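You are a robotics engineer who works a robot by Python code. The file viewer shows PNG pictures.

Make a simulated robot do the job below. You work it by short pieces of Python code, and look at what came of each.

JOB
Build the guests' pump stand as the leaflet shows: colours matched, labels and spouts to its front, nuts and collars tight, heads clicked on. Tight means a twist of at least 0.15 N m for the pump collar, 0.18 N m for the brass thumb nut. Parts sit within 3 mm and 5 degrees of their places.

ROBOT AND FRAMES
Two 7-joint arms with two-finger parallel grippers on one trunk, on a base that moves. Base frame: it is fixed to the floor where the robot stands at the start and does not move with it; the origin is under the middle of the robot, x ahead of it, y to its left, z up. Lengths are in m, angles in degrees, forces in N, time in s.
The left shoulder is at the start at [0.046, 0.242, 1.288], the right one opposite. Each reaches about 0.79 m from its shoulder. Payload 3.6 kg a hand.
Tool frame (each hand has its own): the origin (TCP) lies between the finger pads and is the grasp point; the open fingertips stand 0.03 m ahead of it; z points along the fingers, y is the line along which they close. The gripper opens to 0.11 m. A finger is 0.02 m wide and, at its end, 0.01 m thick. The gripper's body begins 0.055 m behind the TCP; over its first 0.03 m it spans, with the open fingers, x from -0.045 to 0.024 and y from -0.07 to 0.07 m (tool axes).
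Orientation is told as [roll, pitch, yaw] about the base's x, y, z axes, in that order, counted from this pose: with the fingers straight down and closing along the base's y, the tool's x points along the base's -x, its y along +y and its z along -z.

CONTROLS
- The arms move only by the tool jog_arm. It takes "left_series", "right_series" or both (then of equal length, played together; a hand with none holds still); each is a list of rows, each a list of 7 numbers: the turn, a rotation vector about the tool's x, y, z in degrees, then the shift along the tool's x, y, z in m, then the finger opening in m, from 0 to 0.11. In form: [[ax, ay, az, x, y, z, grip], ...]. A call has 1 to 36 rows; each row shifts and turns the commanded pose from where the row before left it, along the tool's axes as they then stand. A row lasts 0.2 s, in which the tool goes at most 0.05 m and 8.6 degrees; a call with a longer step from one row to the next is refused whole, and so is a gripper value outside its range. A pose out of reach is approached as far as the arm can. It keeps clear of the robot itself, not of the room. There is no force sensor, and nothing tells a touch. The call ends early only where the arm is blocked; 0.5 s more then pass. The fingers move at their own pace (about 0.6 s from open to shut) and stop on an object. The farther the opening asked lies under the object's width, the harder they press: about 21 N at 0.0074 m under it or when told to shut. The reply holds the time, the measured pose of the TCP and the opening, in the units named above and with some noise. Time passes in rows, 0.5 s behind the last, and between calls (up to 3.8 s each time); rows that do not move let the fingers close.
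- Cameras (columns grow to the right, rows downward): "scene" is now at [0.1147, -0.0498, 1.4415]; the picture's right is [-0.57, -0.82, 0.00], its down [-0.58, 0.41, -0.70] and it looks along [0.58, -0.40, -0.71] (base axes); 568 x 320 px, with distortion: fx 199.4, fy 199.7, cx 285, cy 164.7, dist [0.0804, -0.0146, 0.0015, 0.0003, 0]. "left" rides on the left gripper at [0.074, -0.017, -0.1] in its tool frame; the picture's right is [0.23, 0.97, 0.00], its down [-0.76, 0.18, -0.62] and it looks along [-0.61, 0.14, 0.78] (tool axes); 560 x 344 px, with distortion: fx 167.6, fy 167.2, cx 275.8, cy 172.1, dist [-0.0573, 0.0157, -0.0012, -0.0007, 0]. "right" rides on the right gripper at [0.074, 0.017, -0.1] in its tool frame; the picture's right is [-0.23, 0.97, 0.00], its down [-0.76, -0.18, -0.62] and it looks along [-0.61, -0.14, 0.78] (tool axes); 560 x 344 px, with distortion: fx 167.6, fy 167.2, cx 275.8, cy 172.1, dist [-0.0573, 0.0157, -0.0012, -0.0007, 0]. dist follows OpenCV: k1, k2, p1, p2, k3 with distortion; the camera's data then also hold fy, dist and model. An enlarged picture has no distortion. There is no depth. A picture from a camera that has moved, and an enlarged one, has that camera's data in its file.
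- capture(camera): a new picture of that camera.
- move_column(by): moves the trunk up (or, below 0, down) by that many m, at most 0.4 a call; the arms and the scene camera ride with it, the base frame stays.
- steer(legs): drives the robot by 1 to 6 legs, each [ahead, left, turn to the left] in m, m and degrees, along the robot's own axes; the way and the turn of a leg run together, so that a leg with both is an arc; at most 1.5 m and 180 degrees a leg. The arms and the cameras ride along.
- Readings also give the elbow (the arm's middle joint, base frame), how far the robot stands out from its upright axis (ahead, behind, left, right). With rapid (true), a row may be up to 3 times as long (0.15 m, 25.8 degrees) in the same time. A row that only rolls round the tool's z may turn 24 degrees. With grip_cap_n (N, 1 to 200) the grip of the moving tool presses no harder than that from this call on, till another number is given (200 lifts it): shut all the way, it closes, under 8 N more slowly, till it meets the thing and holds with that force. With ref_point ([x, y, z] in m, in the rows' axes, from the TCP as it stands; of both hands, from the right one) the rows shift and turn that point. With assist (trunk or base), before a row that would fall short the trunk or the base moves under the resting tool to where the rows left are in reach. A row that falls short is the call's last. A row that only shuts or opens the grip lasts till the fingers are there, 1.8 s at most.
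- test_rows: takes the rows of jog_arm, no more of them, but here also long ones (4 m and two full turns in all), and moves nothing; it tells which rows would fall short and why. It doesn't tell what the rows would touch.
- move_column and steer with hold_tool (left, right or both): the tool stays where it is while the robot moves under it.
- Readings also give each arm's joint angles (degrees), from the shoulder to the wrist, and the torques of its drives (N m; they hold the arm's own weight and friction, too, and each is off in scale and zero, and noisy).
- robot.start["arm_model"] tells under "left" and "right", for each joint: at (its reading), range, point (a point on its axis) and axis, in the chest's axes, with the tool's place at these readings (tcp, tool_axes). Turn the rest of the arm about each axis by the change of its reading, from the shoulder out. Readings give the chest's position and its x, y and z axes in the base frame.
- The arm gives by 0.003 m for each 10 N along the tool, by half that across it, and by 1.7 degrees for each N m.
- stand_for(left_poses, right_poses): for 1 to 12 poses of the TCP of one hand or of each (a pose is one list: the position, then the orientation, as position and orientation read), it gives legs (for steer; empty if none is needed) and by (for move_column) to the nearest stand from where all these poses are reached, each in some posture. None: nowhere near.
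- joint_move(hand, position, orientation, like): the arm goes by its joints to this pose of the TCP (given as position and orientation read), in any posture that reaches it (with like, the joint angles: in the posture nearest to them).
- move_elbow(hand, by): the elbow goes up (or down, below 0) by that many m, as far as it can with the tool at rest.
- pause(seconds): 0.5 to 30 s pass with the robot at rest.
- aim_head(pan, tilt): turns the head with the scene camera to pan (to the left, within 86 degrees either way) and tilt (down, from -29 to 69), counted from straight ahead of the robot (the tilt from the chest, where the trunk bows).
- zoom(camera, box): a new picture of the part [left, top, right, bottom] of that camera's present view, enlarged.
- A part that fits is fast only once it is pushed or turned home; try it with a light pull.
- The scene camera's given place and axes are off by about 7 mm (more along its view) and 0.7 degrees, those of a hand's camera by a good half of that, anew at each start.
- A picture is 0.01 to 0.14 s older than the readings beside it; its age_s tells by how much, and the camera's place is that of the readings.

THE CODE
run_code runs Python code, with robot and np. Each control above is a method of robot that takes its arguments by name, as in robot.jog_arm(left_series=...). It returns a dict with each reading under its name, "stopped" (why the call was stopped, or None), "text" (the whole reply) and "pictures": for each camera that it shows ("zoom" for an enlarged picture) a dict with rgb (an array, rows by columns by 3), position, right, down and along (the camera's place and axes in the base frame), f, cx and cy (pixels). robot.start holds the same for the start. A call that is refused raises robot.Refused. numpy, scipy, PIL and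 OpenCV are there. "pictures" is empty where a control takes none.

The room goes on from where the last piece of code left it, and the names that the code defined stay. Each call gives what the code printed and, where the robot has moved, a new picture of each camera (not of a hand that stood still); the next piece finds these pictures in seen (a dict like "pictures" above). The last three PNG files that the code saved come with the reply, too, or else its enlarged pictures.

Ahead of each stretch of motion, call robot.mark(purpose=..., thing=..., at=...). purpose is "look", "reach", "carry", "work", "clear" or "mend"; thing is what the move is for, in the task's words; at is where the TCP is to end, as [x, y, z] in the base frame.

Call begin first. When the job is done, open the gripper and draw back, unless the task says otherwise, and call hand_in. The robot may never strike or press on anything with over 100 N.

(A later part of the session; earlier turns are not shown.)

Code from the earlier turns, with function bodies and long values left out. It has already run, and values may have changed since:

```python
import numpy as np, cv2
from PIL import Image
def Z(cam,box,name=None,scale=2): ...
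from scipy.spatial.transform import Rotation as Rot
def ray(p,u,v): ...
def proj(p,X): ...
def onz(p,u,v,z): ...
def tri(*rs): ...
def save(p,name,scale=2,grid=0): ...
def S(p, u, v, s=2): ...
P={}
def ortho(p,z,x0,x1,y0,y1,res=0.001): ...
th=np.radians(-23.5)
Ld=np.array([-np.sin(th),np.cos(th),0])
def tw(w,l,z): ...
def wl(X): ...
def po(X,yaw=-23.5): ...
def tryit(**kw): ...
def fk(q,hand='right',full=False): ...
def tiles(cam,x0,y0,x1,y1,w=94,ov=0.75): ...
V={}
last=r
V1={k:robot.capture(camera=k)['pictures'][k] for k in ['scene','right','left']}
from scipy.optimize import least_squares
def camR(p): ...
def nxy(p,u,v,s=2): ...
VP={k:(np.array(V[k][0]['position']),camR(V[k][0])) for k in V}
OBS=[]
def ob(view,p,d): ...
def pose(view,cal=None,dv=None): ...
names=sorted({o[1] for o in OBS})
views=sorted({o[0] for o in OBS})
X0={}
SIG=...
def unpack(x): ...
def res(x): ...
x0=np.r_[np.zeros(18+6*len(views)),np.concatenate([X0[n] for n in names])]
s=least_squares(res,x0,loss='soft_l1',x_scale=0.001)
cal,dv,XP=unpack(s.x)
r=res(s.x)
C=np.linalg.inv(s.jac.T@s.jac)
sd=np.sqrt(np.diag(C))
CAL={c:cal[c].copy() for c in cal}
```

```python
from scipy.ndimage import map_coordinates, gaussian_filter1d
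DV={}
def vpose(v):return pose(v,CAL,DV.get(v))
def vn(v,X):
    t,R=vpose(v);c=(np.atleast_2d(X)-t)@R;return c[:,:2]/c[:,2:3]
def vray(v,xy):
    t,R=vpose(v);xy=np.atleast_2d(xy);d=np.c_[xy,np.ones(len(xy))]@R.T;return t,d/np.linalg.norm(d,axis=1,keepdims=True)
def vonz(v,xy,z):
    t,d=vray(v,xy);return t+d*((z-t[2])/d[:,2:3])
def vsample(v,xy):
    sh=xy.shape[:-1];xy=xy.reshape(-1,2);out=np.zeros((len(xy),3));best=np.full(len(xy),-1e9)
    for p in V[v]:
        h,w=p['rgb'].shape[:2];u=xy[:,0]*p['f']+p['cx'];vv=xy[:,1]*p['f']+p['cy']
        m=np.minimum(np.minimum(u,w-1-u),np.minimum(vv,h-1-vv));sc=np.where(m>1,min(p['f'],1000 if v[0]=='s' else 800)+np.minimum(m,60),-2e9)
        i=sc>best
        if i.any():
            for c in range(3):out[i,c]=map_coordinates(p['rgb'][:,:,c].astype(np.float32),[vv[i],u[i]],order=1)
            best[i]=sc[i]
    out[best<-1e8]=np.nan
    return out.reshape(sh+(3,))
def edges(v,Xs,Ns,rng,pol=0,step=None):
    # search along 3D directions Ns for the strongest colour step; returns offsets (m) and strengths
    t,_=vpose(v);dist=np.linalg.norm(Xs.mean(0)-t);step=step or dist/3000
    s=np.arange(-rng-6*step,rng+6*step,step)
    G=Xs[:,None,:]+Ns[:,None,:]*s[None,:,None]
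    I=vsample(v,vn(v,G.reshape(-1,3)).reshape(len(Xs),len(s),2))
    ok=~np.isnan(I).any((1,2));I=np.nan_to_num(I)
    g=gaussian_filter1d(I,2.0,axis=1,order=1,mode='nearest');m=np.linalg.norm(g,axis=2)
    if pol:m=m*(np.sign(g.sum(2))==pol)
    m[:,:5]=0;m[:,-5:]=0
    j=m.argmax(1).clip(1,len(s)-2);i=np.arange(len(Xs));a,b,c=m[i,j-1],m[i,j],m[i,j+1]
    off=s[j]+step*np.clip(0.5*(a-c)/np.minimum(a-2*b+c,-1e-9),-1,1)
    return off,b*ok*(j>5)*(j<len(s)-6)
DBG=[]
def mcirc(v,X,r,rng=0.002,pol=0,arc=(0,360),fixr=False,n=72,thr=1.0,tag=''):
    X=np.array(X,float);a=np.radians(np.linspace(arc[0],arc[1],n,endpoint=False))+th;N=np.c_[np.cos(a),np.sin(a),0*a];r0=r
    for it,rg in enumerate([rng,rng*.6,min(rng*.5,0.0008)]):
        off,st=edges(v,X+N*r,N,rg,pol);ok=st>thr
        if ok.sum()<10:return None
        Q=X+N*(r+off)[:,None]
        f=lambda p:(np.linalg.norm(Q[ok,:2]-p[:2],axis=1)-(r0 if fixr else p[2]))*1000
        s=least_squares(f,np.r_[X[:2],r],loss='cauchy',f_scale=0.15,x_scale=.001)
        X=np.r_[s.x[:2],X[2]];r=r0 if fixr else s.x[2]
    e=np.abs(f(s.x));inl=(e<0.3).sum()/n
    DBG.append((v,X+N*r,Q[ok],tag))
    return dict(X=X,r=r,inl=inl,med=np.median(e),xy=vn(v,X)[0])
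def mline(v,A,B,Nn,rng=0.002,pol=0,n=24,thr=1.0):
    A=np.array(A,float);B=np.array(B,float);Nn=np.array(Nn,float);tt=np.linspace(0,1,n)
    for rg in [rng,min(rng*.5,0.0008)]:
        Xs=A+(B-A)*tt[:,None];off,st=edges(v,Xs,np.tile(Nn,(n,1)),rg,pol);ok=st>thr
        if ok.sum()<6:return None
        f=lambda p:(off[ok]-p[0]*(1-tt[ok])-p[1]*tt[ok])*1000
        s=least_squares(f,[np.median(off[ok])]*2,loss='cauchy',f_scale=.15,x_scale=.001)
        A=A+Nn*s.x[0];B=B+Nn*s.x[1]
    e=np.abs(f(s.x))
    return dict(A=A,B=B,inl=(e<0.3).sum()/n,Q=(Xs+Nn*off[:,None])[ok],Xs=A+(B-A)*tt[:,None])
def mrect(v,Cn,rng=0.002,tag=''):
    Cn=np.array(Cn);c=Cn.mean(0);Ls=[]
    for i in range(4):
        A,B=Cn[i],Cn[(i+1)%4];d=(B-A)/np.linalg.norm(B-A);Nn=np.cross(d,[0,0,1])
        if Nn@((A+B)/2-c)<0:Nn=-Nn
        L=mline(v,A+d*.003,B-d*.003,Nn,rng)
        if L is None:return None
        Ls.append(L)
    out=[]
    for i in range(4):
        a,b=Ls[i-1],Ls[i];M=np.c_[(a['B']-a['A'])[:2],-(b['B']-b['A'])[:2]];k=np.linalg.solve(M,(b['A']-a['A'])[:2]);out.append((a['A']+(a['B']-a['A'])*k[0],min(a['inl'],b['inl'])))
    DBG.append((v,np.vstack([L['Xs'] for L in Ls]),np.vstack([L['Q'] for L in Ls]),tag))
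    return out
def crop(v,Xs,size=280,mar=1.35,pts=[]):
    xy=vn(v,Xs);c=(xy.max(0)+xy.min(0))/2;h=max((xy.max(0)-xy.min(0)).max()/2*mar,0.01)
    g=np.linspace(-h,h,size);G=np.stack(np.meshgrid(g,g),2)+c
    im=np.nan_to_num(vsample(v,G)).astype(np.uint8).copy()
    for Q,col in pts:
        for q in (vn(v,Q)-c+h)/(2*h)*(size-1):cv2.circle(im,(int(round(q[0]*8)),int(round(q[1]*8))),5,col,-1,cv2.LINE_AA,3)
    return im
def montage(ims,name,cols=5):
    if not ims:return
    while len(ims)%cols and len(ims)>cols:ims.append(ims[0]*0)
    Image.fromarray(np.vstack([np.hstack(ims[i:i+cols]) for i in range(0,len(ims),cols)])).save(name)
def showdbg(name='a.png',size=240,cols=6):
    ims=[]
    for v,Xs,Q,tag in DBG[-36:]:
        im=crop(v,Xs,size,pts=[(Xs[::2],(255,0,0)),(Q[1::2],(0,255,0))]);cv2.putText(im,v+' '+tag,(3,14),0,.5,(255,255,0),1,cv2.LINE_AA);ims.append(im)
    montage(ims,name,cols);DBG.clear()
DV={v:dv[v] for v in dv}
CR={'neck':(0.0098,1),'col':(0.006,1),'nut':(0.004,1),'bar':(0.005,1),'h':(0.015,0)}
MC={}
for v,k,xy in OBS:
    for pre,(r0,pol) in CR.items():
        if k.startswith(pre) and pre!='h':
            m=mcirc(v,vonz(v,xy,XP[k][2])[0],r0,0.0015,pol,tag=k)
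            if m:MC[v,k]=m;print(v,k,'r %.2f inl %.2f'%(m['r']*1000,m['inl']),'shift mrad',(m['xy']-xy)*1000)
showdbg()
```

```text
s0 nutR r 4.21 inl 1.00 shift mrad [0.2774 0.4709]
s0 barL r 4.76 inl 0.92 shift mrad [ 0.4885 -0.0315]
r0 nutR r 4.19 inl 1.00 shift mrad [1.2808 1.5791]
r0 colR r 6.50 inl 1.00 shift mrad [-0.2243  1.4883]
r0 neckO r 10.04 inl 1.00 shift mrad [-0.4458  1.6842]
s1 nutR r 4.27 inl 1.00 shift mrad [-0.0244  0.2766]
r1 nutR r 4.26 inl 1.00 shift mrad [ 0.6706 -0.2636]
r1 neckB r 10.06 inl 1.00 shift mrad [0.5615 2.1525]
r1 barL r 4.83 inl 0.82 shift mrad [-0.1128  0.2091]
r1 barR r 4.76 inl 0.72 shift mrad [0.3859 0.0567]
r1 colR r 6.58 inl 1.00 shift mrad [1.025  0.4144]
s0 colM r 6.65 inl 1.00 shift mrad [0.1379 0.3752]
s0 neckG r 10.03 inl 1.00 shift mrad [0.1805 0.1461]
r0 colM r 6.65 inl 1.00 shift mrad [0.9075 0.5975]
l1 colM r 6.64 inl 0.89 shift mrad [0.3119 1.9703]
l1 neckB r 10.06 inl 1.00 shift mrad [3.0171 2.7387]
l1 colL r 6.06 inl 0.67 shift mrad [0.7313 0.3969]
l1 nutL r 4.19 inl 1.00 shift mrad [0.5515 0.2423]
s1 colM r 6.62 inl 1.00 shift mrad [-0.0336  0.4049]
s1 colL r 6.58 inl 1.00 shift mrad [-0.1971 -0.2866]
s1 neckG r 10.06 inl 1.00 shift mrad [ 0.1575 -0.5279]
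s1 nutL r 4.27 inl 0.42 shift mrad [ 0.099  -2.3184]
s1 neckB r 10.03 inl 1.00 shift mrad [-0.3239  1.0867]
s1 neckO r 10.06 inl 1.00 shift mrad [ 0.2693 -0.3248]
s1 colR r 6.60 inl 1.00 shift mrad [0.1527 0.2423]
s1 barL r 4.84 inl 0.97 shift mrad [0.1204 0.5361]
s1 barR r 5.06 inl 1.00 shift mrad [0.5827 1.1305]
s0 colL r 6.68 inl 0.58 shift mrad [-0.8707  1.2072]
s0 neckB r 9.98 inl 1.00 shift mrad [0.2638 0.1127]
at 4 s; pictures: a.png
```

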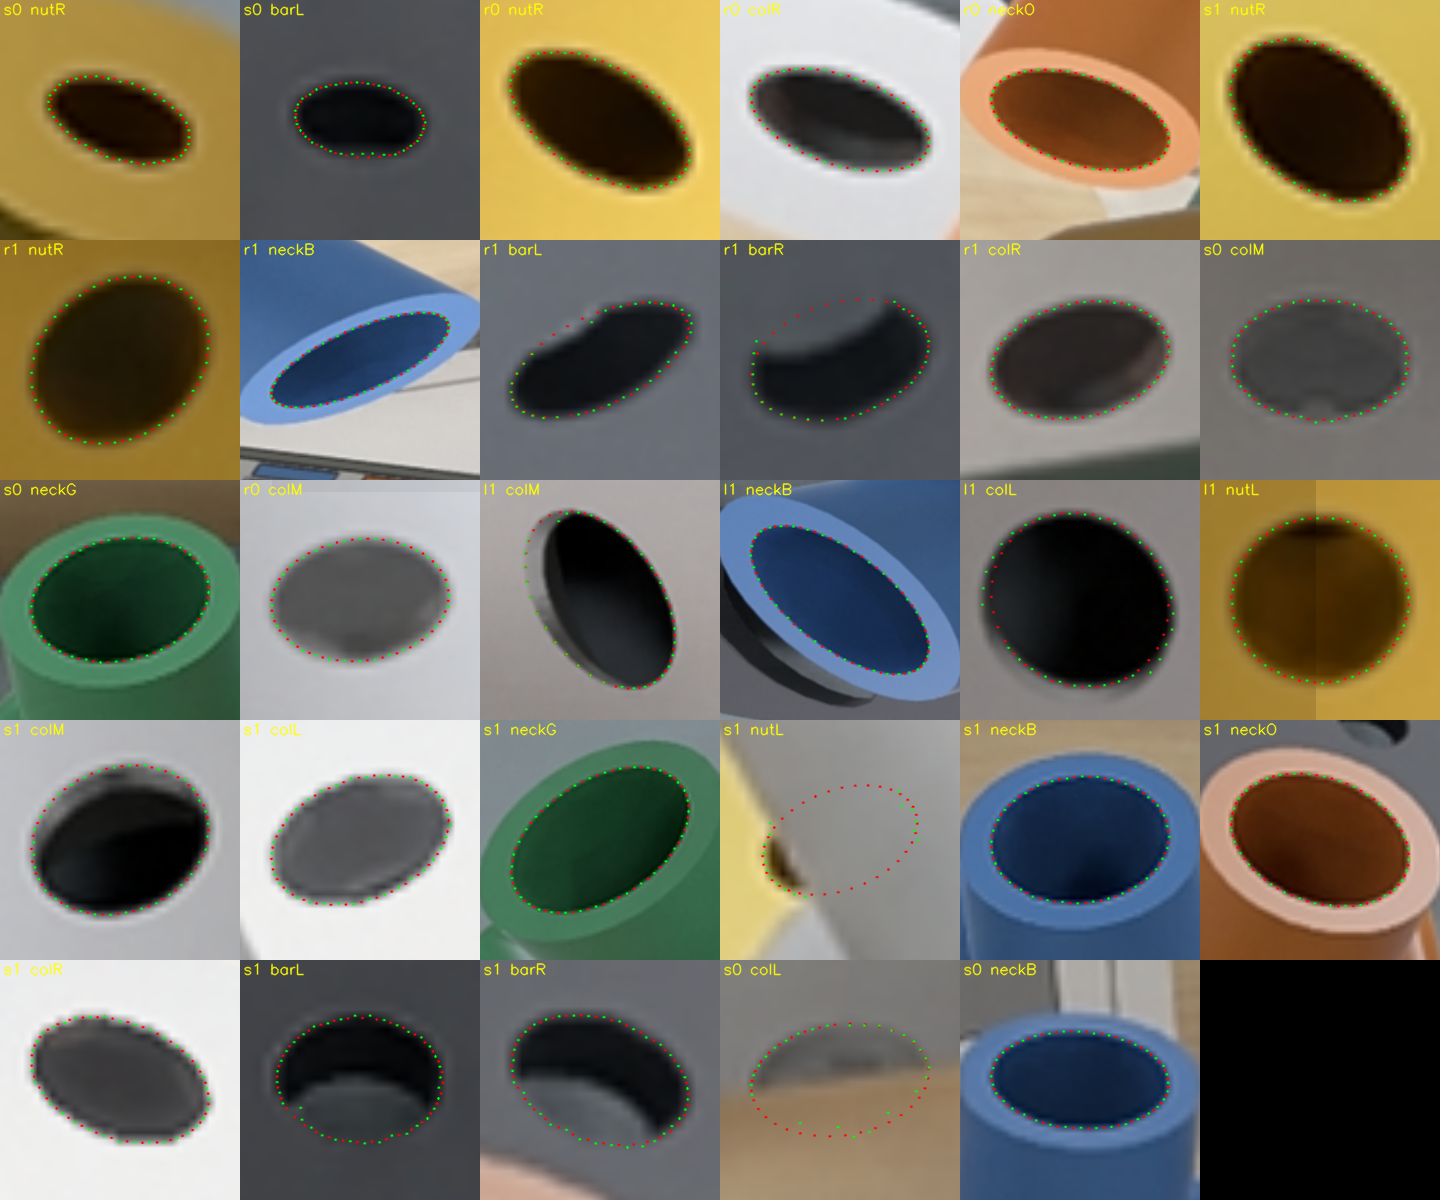

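```python
OB={}  # (view,name)->(xy,sigma)
for v,k,xy in OBS:OB[v,k]=(xy,0.002)
for (v,k),m in MC.items():
    if m['inl']>0.8:OB[v,k]=(m['xy'],0.0004)
del OB['s1','nutL'];del OB['s0','colL']
def mtags(v,rng=0.002,which='gob'):
    for c in which:
        ks=[c+'FL',c+'FR',c+'BR',c+'BL'];o=mrect(v,[XP[k] for k in ks],rng,tag=c)
        if o:
            for k,(X,q) in zip(ks,o):
                if q>0.8:OB[v,k]=(vn(v,X)[0],0.0005)
            print(v,c,[round(q,2) for X,q in o],np.round((np.mean([X for X,q in o],0)-np.mean([XP[k] for k in ks],0))*1000,2))
for v in ['s0','r0','s1','r1']:mtags(v)
for v,k in [('l1','colL'),('l1','colM'),('s1','colM'),('l1','nutL'),('s1','nutR'),('s1','neckB'),('l1','neckB')]+[(v,k) for v in ['s0','s1','r0'] for k in ['hg','hb','ho']]:
    r0={'c':.0185,'n':.015 if k[1]=='u' else .014,'h':.0145}[k[0]]
    m=mcirc(v,XP[k],r0,0.002,tag=k)
    if m:print(v,k,'r %.2f inl %.2f'%(m['r']*1000,m['inl']),(m['X']-XP[k])*1000)
    if k=='colL':OB[v,k]=(m['xy'],0.0004)
showdbg()
SAMEZ=[['neckB','neckG','neckO'],['colL','colM','colR'],['nutL','nutR'],['postL','postR'],['hg','hb','ho'],['barL','barR'],[a+b for a in 'gob' for b in ['FL','FR','BL','BR']]]
EXTRA=[]
def BA(verbose=True,show=[]):
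    global CAL,DV
    cnt={}
    for v,k in OB:cnt[k]=cnt.get(k,0)+1
    names=sorted(k for k in cnt if cnt[k]>1);ob=[(v,k,xy,sg) for (v,k),(xy,sg) in OB.items() if k in names];views=sorted({o[0] for o in ob})
    vi=np.array([views.index(o[0]) for o in ob]);ni=np.array([names.index(o[1]) for o in ob]);XY=np.array([o[2] for o in ob]);SG=np.array([o[3] for o in ob])[:,None]
    T0=np.array([VP[v][0] for v in views]);R0=np.array([VP[v][1] for v in views]);ci=np.array(['srl'.index(v[0]) for v in views]);nv=len(views)
    sig=np.array([SIG[c] for c in 'srl']);gs=[[names.index(n) for n in g if n in names] for g in SAMEZ]
    def res(x):
        cal=x[:18].reshape(3,6);dv=x[18:18+6*nv].reshape(-1,6);X=x[18+6*nv:].reshape(-1,3)
        R=Rot.from_rotvec(dv[:,:3]).as_matrix()@R0@Rot.from_rotvec(cal[:,:3]).as_matrix()[ci];t=T0+np.einsum('vij,vj->vi',R0,cal[ci,3:])+dv[:,3:]
        c=np.einsum('oij,oi->oj',R[vi],X[ni]-t[vi]);e=(c[:,:2]/c[:,2:]-XY)/SG
        n=np.linalg.norm(e,axis=1,keepdims=True)+1e-9;e=e*np.sqrt(4*np.log1p(n*n/4))/n
        r=[e.ravel(),(cal/sig).ravel(),(dv/np.r_[[VS[0]]*3,[VS[1]]*3]).ravel()]
        for g in gs:
            if len(g)>1:r.append((X[g,2]-X[g,2].mean())/0.00015)
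        for f in EXTRA:r.append(f(cal,dict(zip(names,X))))
        return np.concatenate(r)
    x0=np.r_[np.concatenate([CAL[c] for c in 'srl']),np.concatenate([DV.get(v,np.zeros(6)) for v in views]),np.concatenate([XP[n] for n in names])]
    s=least_squares(res,x0,x_scale=0.001,method='lm');x=s.x;r=s.fun;sd=np.sqrt(np.diag(np.linalg.inv(s.jac.T@s.jac)))
    CAL={c:x[6*i:6*i+6].copy() for i,c in enumerate('srl')}
    for i,v in enumerate(views):DV[v]=x[18+6*i:24+6*i].copy()
    for i,n in enumerate(names):XP[n]=x[18+6*nv+3*i:][:3].copy()
    if verbose:
        print('rms %.2f'%np.sqrt(np.mean(r[:2*len(ob)]**2)),'outliers',[(o[0],o[1],round(float(np.hypot(*r[2*i:2*i+2])),1)) for i,o in enumerate(ob) if np.hypot(*r[2*i:2*i+2])>2.4])
        for i,c in enumerate('srl'):print(c,np.degrees(CAL[c][:3]).round(2),(CAL[c][3:]*1000).round(2),'+-',np.degrees(sd[6*i:6*i+3]).round(2),(sd[6*i+3:6*i+6]*1000).round(2))
        for v in views[-20:] if verbose==2 else []:print(v,np.degrees(DV[v][:3]).round(3),(DV[v][3:]*1000).round(2))
    for n in show:
        if n in names:print(n,wl(XP[n]),(sd[18+6*nv+3*names.index(n):][:3]*1000).round(2))
VS=[.0007,.0004]
BA(2,show=list(XP))
```

```text
s0 o [np.float64(0.71), np.float64(1.0), np.float64(0.75), np.float64(0.71)] [-0.52  0.06 -0.  ]
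s0 b [np.float64(0.71), np.float64(1.0), np.float64(0.42), np.float64(0.42)] [ 0.05  0.13 -0.  ]
r0 g [np.float64(0.96), np.float64(1.0), np.float64(1.0), np.float64(0.96)] [-0.04  0.03  0.  ]
r0 o [np.float64(0.96), np.float64(1.0), np.float64(1.0), np.float64(0.96)] [ 0.1  -0.23 -0.  ]
r0 b [np.float64(1.0), np.float64(1.0), np.float64(0.38), np.float64(0.38)] [ 0.63 -0.11 -0.  ]
s1 g [np.float64(1.0), np.float64(1.0), np.float64(1.0), np.float64(1.0)] [-0.45  0.36 -0.  ]
s1 o [np.float64(0.92), np.float64(1.0), np.float64(1.0), np.float64(0.92)] [-0.38 -0.05 -0.  ]
s1 b [np.float64(1.0), np.float64(1.0), np.float64(1.0), np.float64(1.0)] [-0.19  0.27 -0.  ]
r1 g [np.float64(1.0), np.float64(0.67), np.float64(0.67), np.float64(0.92)] [-0.08  0.04 -0.  ]
r1 o [np.float64(1.0), np.float64(0.88), np.float64(0.88), np.float64(0.96)] [-0.01 -0.28 -0.  ]
r1 b [np.float64(1.0), np.float64(0.96), np.float64(0.96), np.float64(1.0)] [-0.   -0.02 -0.  ]
l1 colL r 18.79 inl 0.94 [0.6001 0.099  0.    ]
l1 colM r 18.92 inl 0.99 [ 0.2983 -0.0533  0.    ]
s1 colM r 18.93 inl 1.00 [-0.1407  0.1337  0.    ]
l1 nutL r 13.82 inl 1.00 [0.2034 0.1401 0.    ]
s1 nutR r 13.99 inl 1.00 [0.0611 0.2668 0.    ]
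s1 neckB r 13.89 inl 0.92 [-0.2152 -0.0993  0.    ]
l1 neckB r 13.98 inl 0.97 [0.5598 0.0623 0.    ]
s0 hg r 13.96 inl 0.60 [ 0.1514 -0.2061  0.    ]
s0 hb r 13.91 inl 0.60 [0.5861 0.2216 0.    ]
s0 ho r 13.92 inl 0.74 [0.3503 0.4596 0.    ]
s1 hg r 13.72 inl 0.69 [ 0.4444 -0.2104  0.    ]
s1 hb r 13.57 inl 0.60 [0.6361 0.3029 0.    ]
s1 ho r 13.96 inl 0.56 [0.4054 0.8081 0.    ]
r0 hg r 13.66 inl 0.61 [ 0.8639 -0.4769  0.    ]
r0 hb r 13.53 inl 0.61 [0.8359 0.4834 0.    ]
r0 ho r 13.79 inl 0.65 [0.5242 1.363  0.    ]
rms 0.43 outliers []
s [ 0.18  0.25 -0.07] [-1.74 -0.23 -2.52] +- [0.1  0.07 0.07] [1.4  1.7  2.05]
r [ 0.4  -0.01 -0.01] [-4.07  0.68 -0.12] +- [0.11 0.06 0.07] [1.24 1.55 2.09]
l [-0.4  -0.16  0.33] [0.89 0.92 3.87] +- [0.19 0.2  0.13] [1.63 1.71 2.34]
l1 [ 0.    -0.007 -0.006] [ 0.05  0.01 -0.02]
r0 [ 0.031  0.013 -0.014] [ 0.06 -0.08  0.01]
r1 [-0.03   0.006  0.014] [-0.08  0.   -0.  ]
s0 [-0.008  0.01  -0.012] [-0.18 -0.12 -0.06]
s1 [ 0.009 -0.009  0.011] [0.15 0.18 0.06]
bBL [ 0.58   -0.4489  0.9103] [1.51 1.41 2.26]
bBR [ 0.5801 -0.5013  0.9102] [1.51 1.43 2.26]
bFL [ 0.5617 -0.4489  0.9103] [1.49 1.4  2.26]
bFR [ 0.5617 -0.5013  0.9102] [1.49 1.41 2.26]
barL [ 0.8166 -0.2791  0.9173] [1.72 1.6  2.29]
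barR [ 0.8169 -0.5388  0.9173] [1.73 1.72 2.3 ]
blkBRt [ 0.7305 -0.0108  0.9522] [3.38 1.8  3.72]
blkFLb [0.6951 0.1576 0.8994] [2.12 1.92 3.66]
blkFLt [0.6954 0.158  0.9526] [1.95 1.72 2.87]
blkFRb [ 0.6954 -0.0102  0.898 ] [1.76 1.6  2.8 ]
blkFRt [ 0.696  -0.0105  0.9513] [1.7  1.57 2.67]
colL [0.774  0.0371 0.9178] [1.81 1.58 2.29]
colM [ 0.683  -0.1322  0.9178] [1.62 1.48 2.28]
colR [ 0.8395 -0.5897  0.9179] [1.74 1.73 2.28]
gBL [ 0.5798 -0.3095  0.9104] [1.53 1.4  2.26]
gBR [ 0.5799 -0.3614  0.9103] [1.53 1.4  2.26]
gFL [ 0.5613 -0.309   0.9102] [1.51 1.38 2.26]
gFR [ 0.5615 -0.3613  0.9102] [1.51 1.39 2.26]
hb [ 0.5433 -0.1063  0.9204] [1.82 1.51 2.61]
hg [ 0.5436 -0.1557  0.9204] [1.77 1.49 2.61]
ho [ 0.5435 -0.0565  0.9204] [1.86 1.53 2.61]
neckB [ 0.7571 -0.2075  1.0204] [1.6  1.54 2.23]
neckG [0.5606 0.0496 1.0204] [1.53 1.43 2.23]
neckO [ 0.7068 -0.4782  1.0204] [1.54 1.55 2.23]
nutR [ 0.5946 -0.5788  0.9138] [1.52 1.47 2.26]
oBL [ 0.5799 -0.3795  0.9104] [1.51 1.4  2.26]
oBR [ 0.5799 -0.4309  0.9104] [1.51 1.41 2.26]
oFL [ 0.5616 -0.3788  0.9101] [1.5  1.38 2.26]
oFR [ 0.5617 -0.4315  0.9101] [1.49 1.4  2.26]
p1 [0.7137 0.1342 1.0345] [1.99 1.65 2.78]
p2 [0.7143 0.0742 1.0345] [1.83 1.55 2.68]
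p3 [0.7141 0.014  1.0352] [1.71 1.56 2.57]
postL [ 0.614  -0.275   1.0262] [1.59 1.47 2.25]
postR [ 0.6152 -0.536   1.0262] [1.61 1.74 2.26]
at 4 s; pictures: a.png
```

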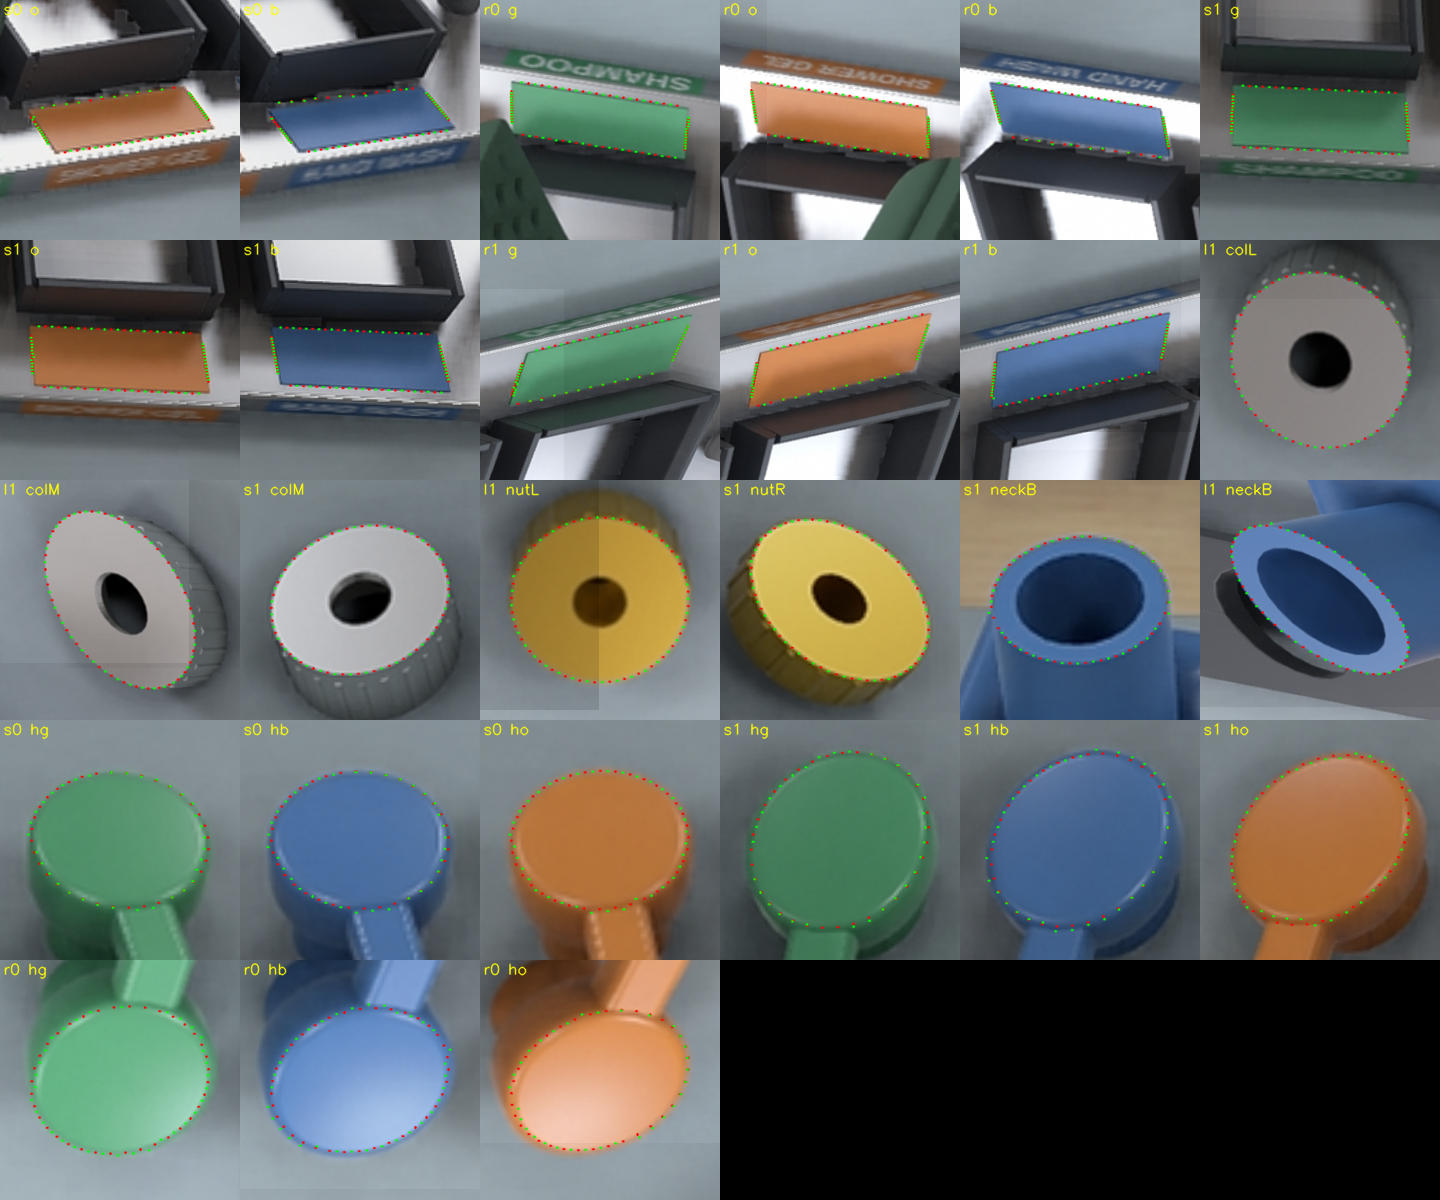

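```python
FP={}
FP['l-']=Z('left',[110,110,260,202]);FP['l+']=Z('left',[290,135,440,227])
FP['r-']=Z('right',[130,145,280,237]);FP['r+']=Z('right',[310,115,460,207])
def two(a,b,name):
    im=np.hstack([a['rgb'][:,60:500],b['rgb'][:,40:480]]);im=(255*(im/255.)**0.7).astype(np.uint8)
    Image.fromarray(im).resize((1760,688),Image.LANCZOS).save(name)
two(FP['l-'],FP['l+'],'a.png');two(FP['r-'],FP['r+'],'b.png')
Z('scene',[90,80,190,145],'c.png')
def Rtool(o):return Rot.from_euler('xyz',o,degrees=True).as_matrix()@np.diag([-1.,1,-1])
for h,vs in [('left',[(robot.start,robot.start['pictures']['left']),(last,V1['left'])]),('right',[(robot.start,robot.start['pictures']['right']),(last,V1['right'])])]:
    for r,p in vs:
        Rt=Rtool(r[h+'_orientation']);print(h,Rt.T@(p['position']-np.array(r[h+'_position'])),(Rt.T@camR(p)).T.ravel())
```

```text
left [ 0.0736 -0.0158 -0.0998] [ 0.2269  0.9739  0.0002 -0.7623  0.1778 -0.6223 -0.6061  0.1411  0.7827]
left [ 0.0731 -0.0159 -0.0993] [ 0.2275  0.9738 -0.0004 -0.7629  0.178  -0.6215 -0.6051  0.1416  0.7834]
right [ 0.0733  0.0171 -0.1011] [-0.2277  0.9737  0.0019 -0.7613 -0.1768 -0.6239 -0.6072 -0.1435  0.7815]
right [ 0.0725  0.0187 -0.101 ] [-0.2289  0.9734 -0.0011 -0.7622 -0.1799 -0.6218 -0.6055 -0.1415  0.7831]
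at 4 s; pictures: a.png, b.png, c.png
```

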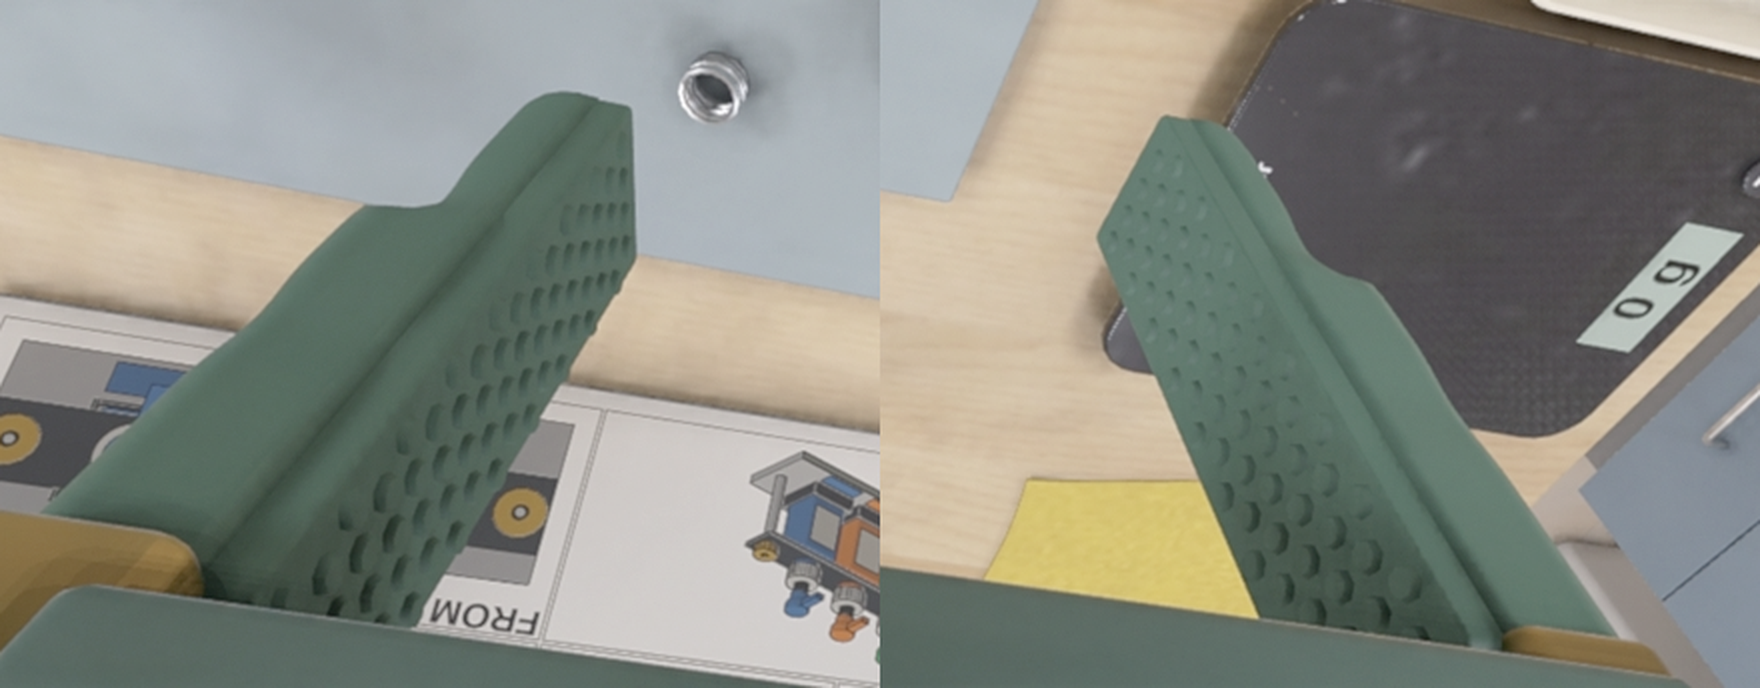

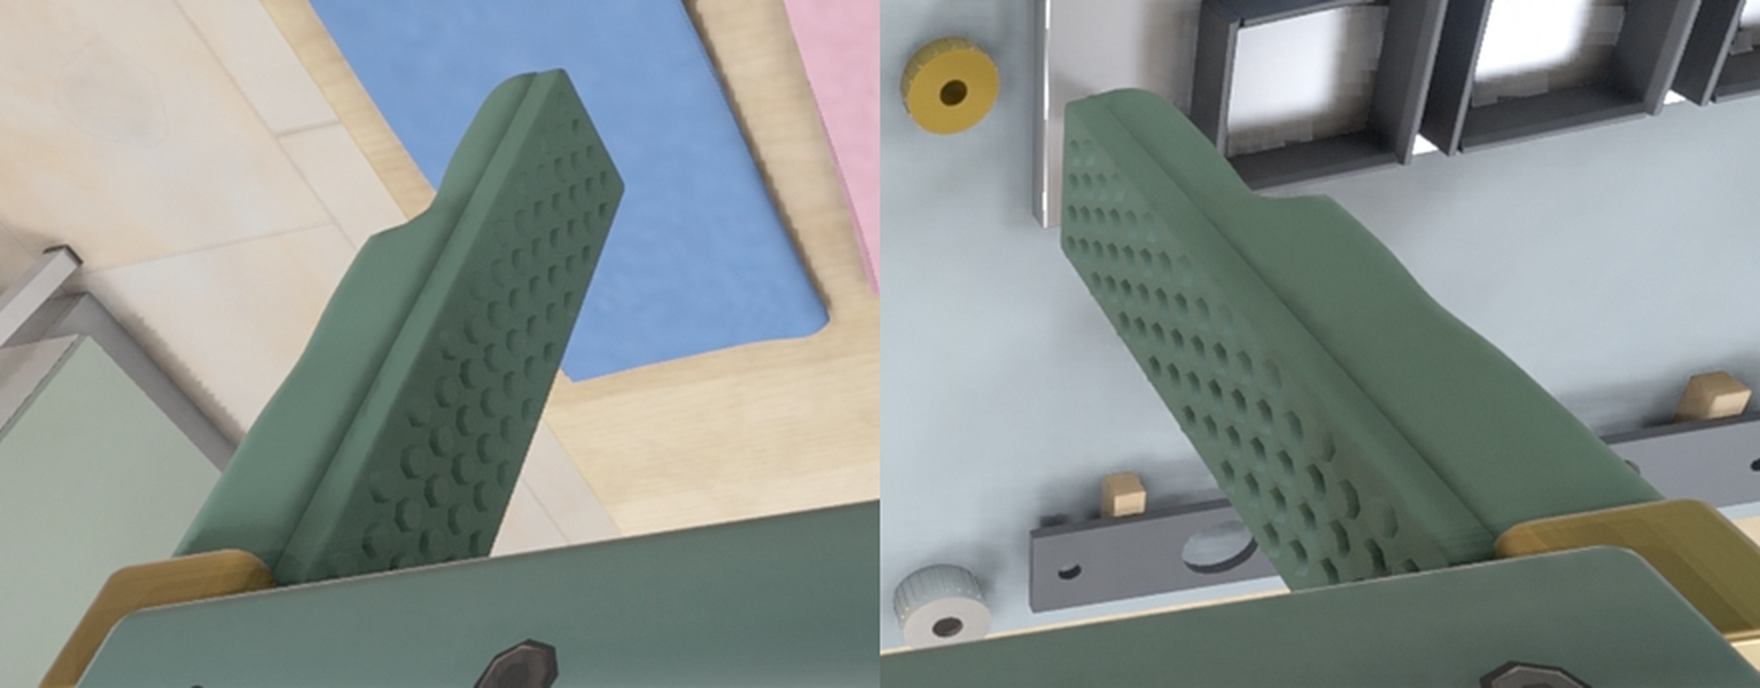

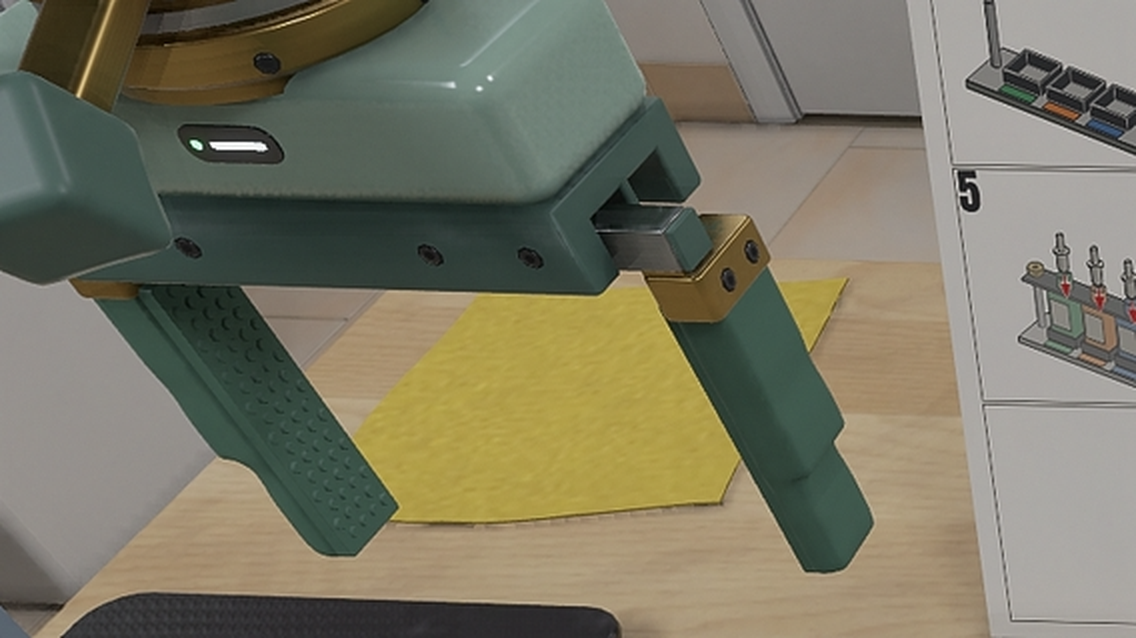

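```python
def mountnom(sg):
    al=np.array([-0.6065,-0.1418*sg,0.7823]);ri=np.array([-0.2277*sg,0.9737,0]);ri/=np.linalg.norm(ri);al-=ri*(al@ri);al/=np.linalg.norm(al)
    return np.array([0.0736,0.0172*sg,-0.1]),np.stack([ri,np.cross(al,ri),al],1)
MN={'r':mountnom(1),'l':mountnom(-1)}
def mount(c,cal=None):
    t,R=MN[c];k=CAL[c] if cal is None else cal;return t+R@k[3:],R@Rot.from_rotvec(k[:3]).as_matrix()
TIP=[('l',-1,'n',nxy(FP['l-'],631+120,106)),('l',-1,'f',nxy(FP['l-'],636+120,258)),('l',1,'n',nxy(FP['l+'],1167-880+80,116)),('l',1,'f',nxy(FP['l+'],1097-880+80,238)),
('r',-1,'n',nxy(FP['r-'],561+120,68)),('r',-1,'f',nxy(FP['r-'],625+120,187)),('r',1,'n',nxy(FP['r+'],1065-880+80,102)),('r',1,'f',nxy(FP['r+'],1060-880+80,243))]
def tipchk(zero=False):
    for c,sg,n,xy in TIP:
        t,R=mount(c,np.zeros(6) if zero else None);d=R@np.r_[xy,1];print(c,sg,n,((t+d*(sg*0.055-t[1])/d[1])*1000).round(1))
tipchk(True);print();tipchk()
# finger outline on the left camera, assuming x=+0.01
t,R=mount('l')
for u,v in [(560,93),(520,105),(443,202),(370,206),(300,275),(240,335),(50,512)]:
    d=R@np.r_[nxy(FP['l-'],u+120,v),1];print(((t+d*(0.009-t[0])/d[0])*1000).round(1))
```

```text
l -1 n [ 15.2 -55.   20. ]
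l -1 f [ -3.4 -55.   20.8]
l 1 n [14.  55.  24.7]
l 1 f [-5.4 55.  25.2]
r -1 n [  2.7 -55.   35.7]
r -1 f [-18.3 -55.   36.2]
r 1 n [16.2 55.  10.4]
r 1 f [-0.1 55.  10.4]

l -1 n [  9.4 -55.   27.2]
l -1 f [ -9.8 -55.   27.4]
l 1 n [11.2 55.  23.8]
l 1 f [-8.  55.  24.5]
r -1 n [  7.8 -55.   28.5]
r -1 f [-12.  -55.   29.1]
r 1 n [11.6 55.  21.7]
r 1 f [-6.4 55.  21.8]
[  9.  -62.6  27.6]
[  9. -65.  23.]
[  9.  -63.7   1.5]
[  9.  -68.6  -1.5]
[  9.  -68.5 -13.4]
[  9.  -68.3 -22.2]
[  9.  -68.6 -42.3]
at 4 s; pictures: none, as the robot has not moved
```

```python
def tipres(cal,X):
    Q=[]
    for c,sg,n,xy in TIP:
        t,R=mount(c,cal['srl'.index(c)]);d=R@np.r_[xy,1];q=t+d*(sg*0.055-t[1])/d[1];Q.append([q[0]*(1 if n=='n' else -1),q[2]])
    Q=np.array(Q);return np.r_[((Q-Q.mean(0))/[0.0005,0.0008]).ravel(),(Q[:,1].mean()-0.028)/0.002]
EXTRA[:]=[tipres]
BA(2,show=['neckG','neckO','neckB','postL','postR','oFL','nutR','colM']);tipchk()
def pk(v,p,pts,z):return np.array([wl(vonz(v,nxy(p,*q),z)[0]) for q in pts])
zm=XP['colM'][2]-0.020;print('mat',zm)
def ang(a,b):return np.degrees(np.arctan2(b[1]-a[1],b[0]-a[0])),np.linalg.norm(b-a)
for n,v,p,pts in [('blue','s1',P['s1_bar'],[(74,338),(187,357),(216,275)]),('blue','l1',P['l1_a'],[(481,327),(654,397),(668,545)]),('orange','s1',P['s1_bar'],[(751,383),(762,479),(890,490)]),('green','s0',P['s_mid'],[(100,540),(213,597),(306,503)]),('green','s1',P['s1_heads'],[(288,428),(429,326)])]:
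    q=pk(v,p,pts,zm+.001);print(n,q.round(4).tolist(),[np.round(ang(q[i],q[i+1]),4) for i in range(len(q)-1)])
def tri2(*obs):
    rs=[]
    for v,p,q in obs:t,d=vray(v,nxy(p,*q));rs.append((t,d[0]))
    X,e=tri(*rs);return wl(X),np.round(e,4)
print('shoulder blue FL',tri2(('s1',P['s1_bar'],(53,191)),('l1',P['l1_a'],(411,445)),('s0',V['s0'][1],(652,268))))
print('post shoulder L',tri2(('s1',P['s1_base'],(122,165)),('s0',P['s_base'],(225,203)),('r0',P['r_base'],(904,484))))
print('post shoulder R',tri2(('s1',P['s1_base'],(989,202)),('s0',P['s_base'],(921,110)),('r0',P['r_base'],(218,402))))
print('pocket b FR top',tri2(('s1',P['s1_base'],(822,397)),('s0',P['s_base'],(803,331)),('r0',P['r_base'],(404,243))))
print('pocket b BL top',tri2(('s1',P['s1_base'],(624,229)),('s0',P['s_base'],(588,252)),('r0',P['r_base'],(556,362))))
print('bar corners',pk('s1',P['s1_bar'],[(290,136),(285,214),(971,240),(948,158)],XP['barL'][2]))
for l in [.07,0,-.07]:
    m=mcirc('s1',(XP['barL']+XP['barR'])/2+l*Ld,0.0155,0.002);print(wl(m['X']),m['r'],m['inl'])
DBG.clear()
Z('scene',[292,206,346,240],'a.png');Z('right',[360,85,440,145],'b.png');Z('scene',[290,120,350,160],'c.png') if 0 else None
```

```text
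rms 0.43 outliers []
s [ 0.17  0.27 -0.04] [-0.68  0.22 -1.66] +- [0.09 0.06 0.06] [0.76 1.29 1.19]
r [ 0.42 -0.04  0.03] [-5.51  0.22  0.83] +- [0.09 0.05 0.06] [0.2  0.95 1.14]
l [-0.37 -0.32  0.31] [0.49 0.56 5.69] +- [0.17 0.15 0.09] [0.44 0.98 1.16]
l1 [-0.004 -0.005 -0.01 ] [-0.02 -0.08  0.03]
r0 [ 0.04   0.016 -0.005] [ 0.03  0.12 -0.02]
r1 [-0.037  0.005  0.012] [ 0.01 -0.08 -0.01]
s0 [-0.004  0.005 -0.004] [-0.11 -0.06 -0.03]
s1 [ 0.004 -0.004  0.003] [0.09 0.09 0.03]
neckG [0.5612 0.0484 1.019 ] [0.67 0.5  1.52]
neckO [ 0.7072 -0.4799  1.019 ] [0.55 0.55 1.53]
neckB [ 0.7578 -0.2089  1.019 ] [0.58 0.45 1.52]
postL [ 0.6145 -0.2765  1.0249] [0.71 0.52 1.55]
postR [ 0.6154 -0.5376  1.0249] [0.76 1.06 1.56]
oFL [ 0.5619 -0.3803  0.9088] [0.52 0.37 1.51]
nutR [ 0.5948 -0.5804  0.9124] [0.54 0.45 1.52]
colM [ 0.6836 -0.1335  0.9164] [0.67 0.4  1.57]
l -1 n [  9.5 -55.   26.9]
l -1 f [ -9.4 -55.   27.1]
l 1 n [ 9.7 55.  26.6]
l 1 f [-9.6 55.  27.3]
r -1 n [  9.5 -55.   26.7]
r -1 f [ -9.9 -55.   27.2]
r 1 n [ 9.4 55.  27.1]
r 1 f [-9.2 55.  27.3]
mat 0.896363210610814
blue [[0.7389, -0.1815, 0.8974], [0.7316, -0.2289, 0.8974], [0.7745, -0.2375, 0.8974]] [array([-98.6794,   0.0479]), array([-11.4015,   0.0437])]
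blue [[0.7294, -0.2286, 0.8974], [0.7376, -0.1821, 0.8974], [0.784, -0.1902, 0.8974]] [array([79.9562,  0.0472]), array([-9.8221,  0.047 ])]
orange [[0.7299, -0.4574, 0.8974], [0.6855, -0.455, 0.8974], [0.683, -0.5034, 0.8974]] [array([176.9992,   0.0445]), array([-92.9707,   0.0484])]
green [[0.5594, 0.0828, 0.8974], [0.5293, 0.048, 0.8974], [0.5614, 0.0152, 0.8974]] [array([-130.8813,    0.046 ]), array([-45.6596,   0.0459])]
green [[0.5283, 0.0478, 0.8974], [0.5634, 0.016, 0.8974]] [array([-42.2564,   0.0473])]
shoulder blue FL (array([ 0.7385, -0.1821,  0.989 ]), array([0.0009, 0.0008, 0.0001]))
post shoulder L (array([ 0.6149, -0.2768,  1.0014]), array([0.0003, 0.0003, 0.0005]))
post shoulder R (array([ 0.6142, -0.5366,  1.003 ]), array([0.0001, 0.0004, 0.0004]))
pocket b FR top (array([ 0.5849, -0.5038,  0.9275]), array([0.0005, 0.001 , 0.0012]))
pocket b BL top (array([ 0.6442, -0.4509,  0.9245]), array([0.0005, 0.0009, 0.0011]))
bar corners [[ 0.8397 -0.2661  0.9159]
 [ 0.7943 -0.266   0.9159]
 [ 0.7941 -0.5546  0.9159]
 [ 0.8407 -0.5557  0.9159]]
[ 0.8174 -0.3406  0.9159] 0.01513405034611469 0.7777777777777778
[ 0.8174 -0.4106  0.9159] 0.015213309379925743 0.9166666666666666
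[ 0.8175 -0.4806  0.9159] 0.015280533924755736 0.9166666666666666
at 4 s; pictures: a.png, b.png
```

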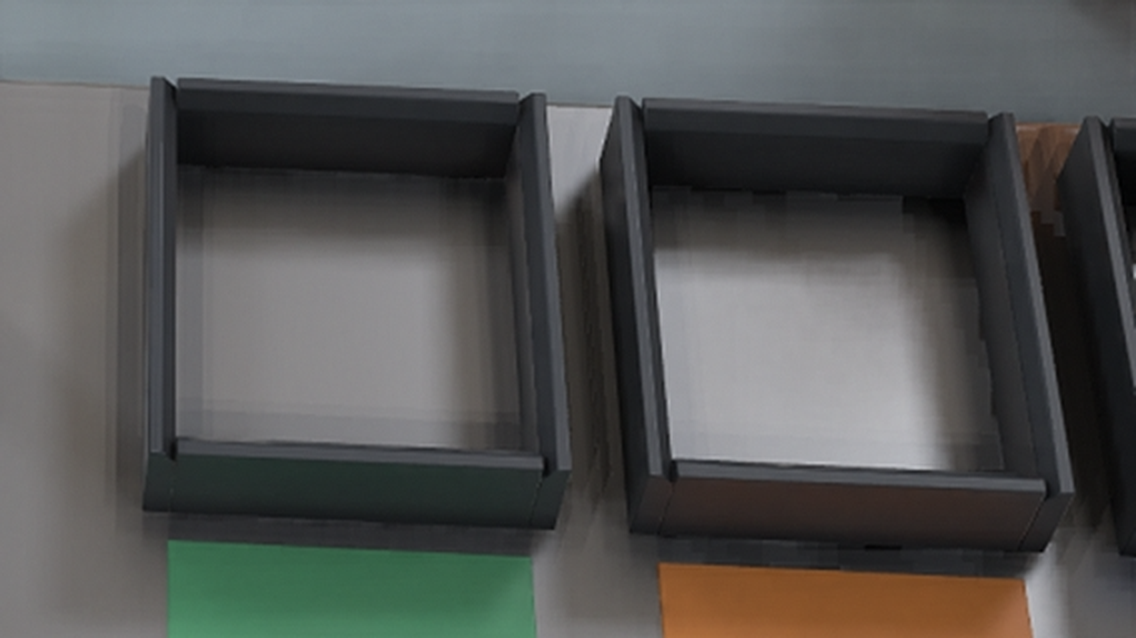

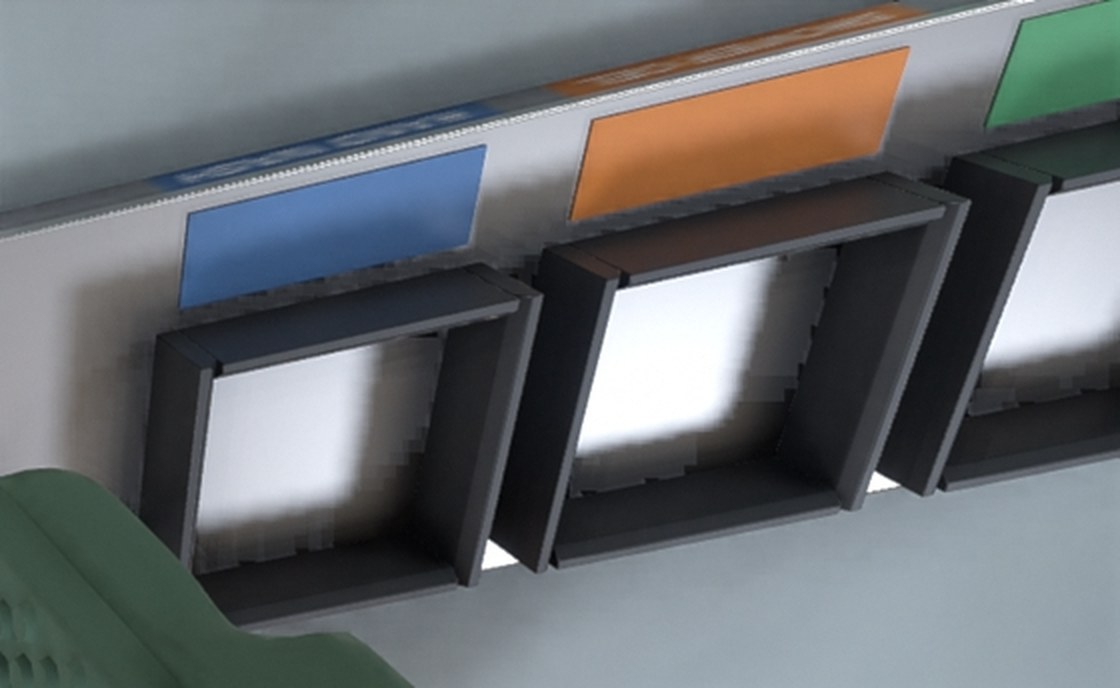

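```python
HN={'l':'left','r':'right'}
def Rpsi(psi,pitch=0,roll=0):return Rot.from_euler('z',psi-23.5,degrees=True).as_matrix()@Rot.from_euler('xy',[roll,pitch],degrees=True).as_matrix()@np.diag([-1.,1,-1])
def meas(h,r=None):
    r=r or last;o=r[HN[h]+'_orientation'];return np.r_[wl(np.array(r[HN[h]+'_position'])),o[2]+23.5,o[0],o[1]]
# commanded state: w,l,z,psi,grip
CMD={h:np.r_[meas(h)[:4],0.11] for h in 'lr'}
print(CMD)
def path(h,wps,v=0.04,om=8.3,blend=0.03,vend=0.012,acc=0.014,start=None):
    Pn=[np.array(CMD[h] if start is None else start,float)]+[np.array(w,float) for w in wps]
    sc=np.array([1/v,1/v,1/v,1/om,1/0.03])
    def ln(d):return max(np.linalg.norm(d[:3])/v,abs(d[3])/om,abs(d[4])/0.03,1e-6)
    pts=[Pn[0]]
    for i in range(1,len(Pn)):
        if i<len(Pn)-1:
            a,b,c=Pn[i-1],Pn[i],Pn[i+1];la=np.linalg.norm((b-a)[:3]);lc=np.linalg.norm((c-b)[:3])
            bl=blend[i-1] if isinstance(blend,(list,tuple)) else blend
            p0=b+(a-b)*min(.5,bl/max(la,1e-9));p2=b+(c-b)*min(.5,bl/max(lc,1e-9))
            pts+=[pts[-1]+(p0-pts[-1])*t for t in np.linspace(0,1,60)[1:]]
            pts+=[(1-t)**2*p0+2*t*(1-t)*b+t*t*p2 for t in np.linspace(0,1,30)[1:]]
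        else:pts+=[pts[-1]+(Pn[i]-pts[-1])*t for t in np.linspace(0,1,80)[1:]]
    pts=np.array(pts);d=np.diff(pts,axis=0);ds=np.linalg.norm(d[:,:3],axis=1);s=np.r_[0,np.cumsum(ds)];sm=(s[1:]+s[:-1])/2
    vv=np.minimum(v,np.minimum(np.sqrt(0.008**2+2*acc*sm),np.sqrt(min(vend,v)**2*.25+2*acc*.6*(s[-1]-sm))))
    dt=np.maximum(np.maximum(ds/vv,np.abs(d[:,3])/om),np.maximum(np.abs(d[:,4])/0.03,1e-9));tt=np.r_[0,np.cumsum(dt)];n=max(1,int(np.ceil(tt[-1]-1e-6)))
    return np.array([[np.interp(t,tt,pts[:,k]) for k in range(5)] for t in np.linspace(0,tt[-1],n+1)[1:]])
def torows(h,seq,start=None):
    c=np.array(CMD[h] if start is None else start);rows=[]
    for q in seq:
        sh=Rpsi(c[3]).T@(tw(*q[:3])-tw(*c[:3]));rows.append([0.,0.,float(-(q[3]-c[3]))]+[float(x) for x in sh]+[float(np.clip(q[4],0,0.11))]);c=q
    return rows
LOG=[]
def rep(hs):
    for h in hs:
        m=meas(h);e=m[:3]-CMD[h][:3]
        print(h,'at',m[:3],'psi %.1f rp %.1f %.1f'%((m[3]-CMD[h][3]+180)%360-180+CMD[h][3],m[4],m[5]),'err mm',(e*1000).round(1),'cmdpsi %.1f'%CMD[h][3],'grip %.4f'%last[HN[h]+'_gripper_width'],'q',last[HN[h]+'_joint angles'],'tq',last[HN[h]+'_joint torques'])
def play(l=None,r=None,quiet=False,**kw):
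    global last
    sq={h:np.array(s) for h,s in (('l',l),('r',r)) if s is not None};n=max(len(s) for s in sq.values())
    for h in sq:sq[h]=np.vstack([sq[h]]+[sq[h][-1:]]*(n-len(sq[h])))
    k=int(np.ceil(n/36));m=int(np.ceil(n/k))
    for i in range(0,n,m):
        last=robot.jog_arm(**{HN[h]+'_series':torows(h,s[i:i+m]) for h,s in sq.items()},**kw)
        for h,s in sq.items():CMD[h]=s[i:i+m][-1].copy()
        LOG.append(({h:CMD[h].copy() for h in CMD},{k:v for k,v in last.items() if k!='pictures'}))
        if last['stopped']:print('STOPPED',last['stopped']);print(last['text']);rep(sq);return False
    if not quiet:print('t',last['time'],'rows',n);rep(sq)
    return True
def test(h,wps):
    rows=[];c=CMD[h]
    for w in wps:
        w=np.array(w,float);n=int(np.ceil(max(abs(w[3]-c[3])/60,1e-9)));rows+=torows(h,[c+(w-c)*t for t in np.linspace(0,1,n+1)[1:]],c);c=w
    try:print(robot.test_rows(**{HN[h]+'_series':rows})['text'])
    except robot.Refused as e:print('refused',e)
def mark(p,t,w):robot.mark(purpose=p,thing=t,at=[float(x) for x in tw(*w[:3])])
test('l',[[.561,.048,1.08,47,.08],[.561,.048,.985,47,.08],[.561,.048,1.12,47,.05],[.615,-.336,1.12,-90,.05],[.615,-.336,1.0,-90,.05],[.615,-.336,1.1,-90,.05],[.758,-.209,1.1,-100,.08],[.758,-.209,.985,-100,.08],[.758,-.209,1.15,-100,.08],[.615,-.476,1.15,-270,.05],[.615,-.476,1.0,-270,.05]])
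test('r',[[.707,-.48,1.08,-3,.08],[.707,-.48,.985,-3,.08],[.707,-.48,1.15,-3,.05],[.615,-.406,1.15,-90,.05],[.615,-.406,1.0,-90,.05]])
test('r',[[.707,-.48,1.08,-93,.08],[.707,-.48,.985,-93,.08],[.707,-.48,1.15,-93,.05],[.615,-.406,1.15,-270,.05],[.615,-.406,1.0,-270,.05],[.615,-.406,1.1,-270,.05],[.817,-.41,1.1,-270,.05],[.817,-.41,.935,-270,.05]])
```

```text
{'l': array([ 0.7188,  0.0634,  1.1502, -0.2   ,  0.11  ]), 'r': array([ 0.4986, -0.6792,  1.1644, -0.2   ,  0.11  ])}
every row is in reach
right hand would fall short: row 2, 3, 6 (row 2: joint 1, 2 at its end (1 is at the shoulder); short by 0.072 m and 0.0 degrees; another posture of the arm reaches the last pose; with assist the robot looks for a place from which the rows are in reach)
right hand would fall short: row 3, 4, 8, 9, 10, 11 (row 3: joint 1, 2 at its end (1 is at the shoulder); short by 0.072 m and 0.0 degrees; another posture of the arm reaches the last pose; with assist the robot looks for a place from which the rows are in reach)
at 4 s; pictures: scene
```

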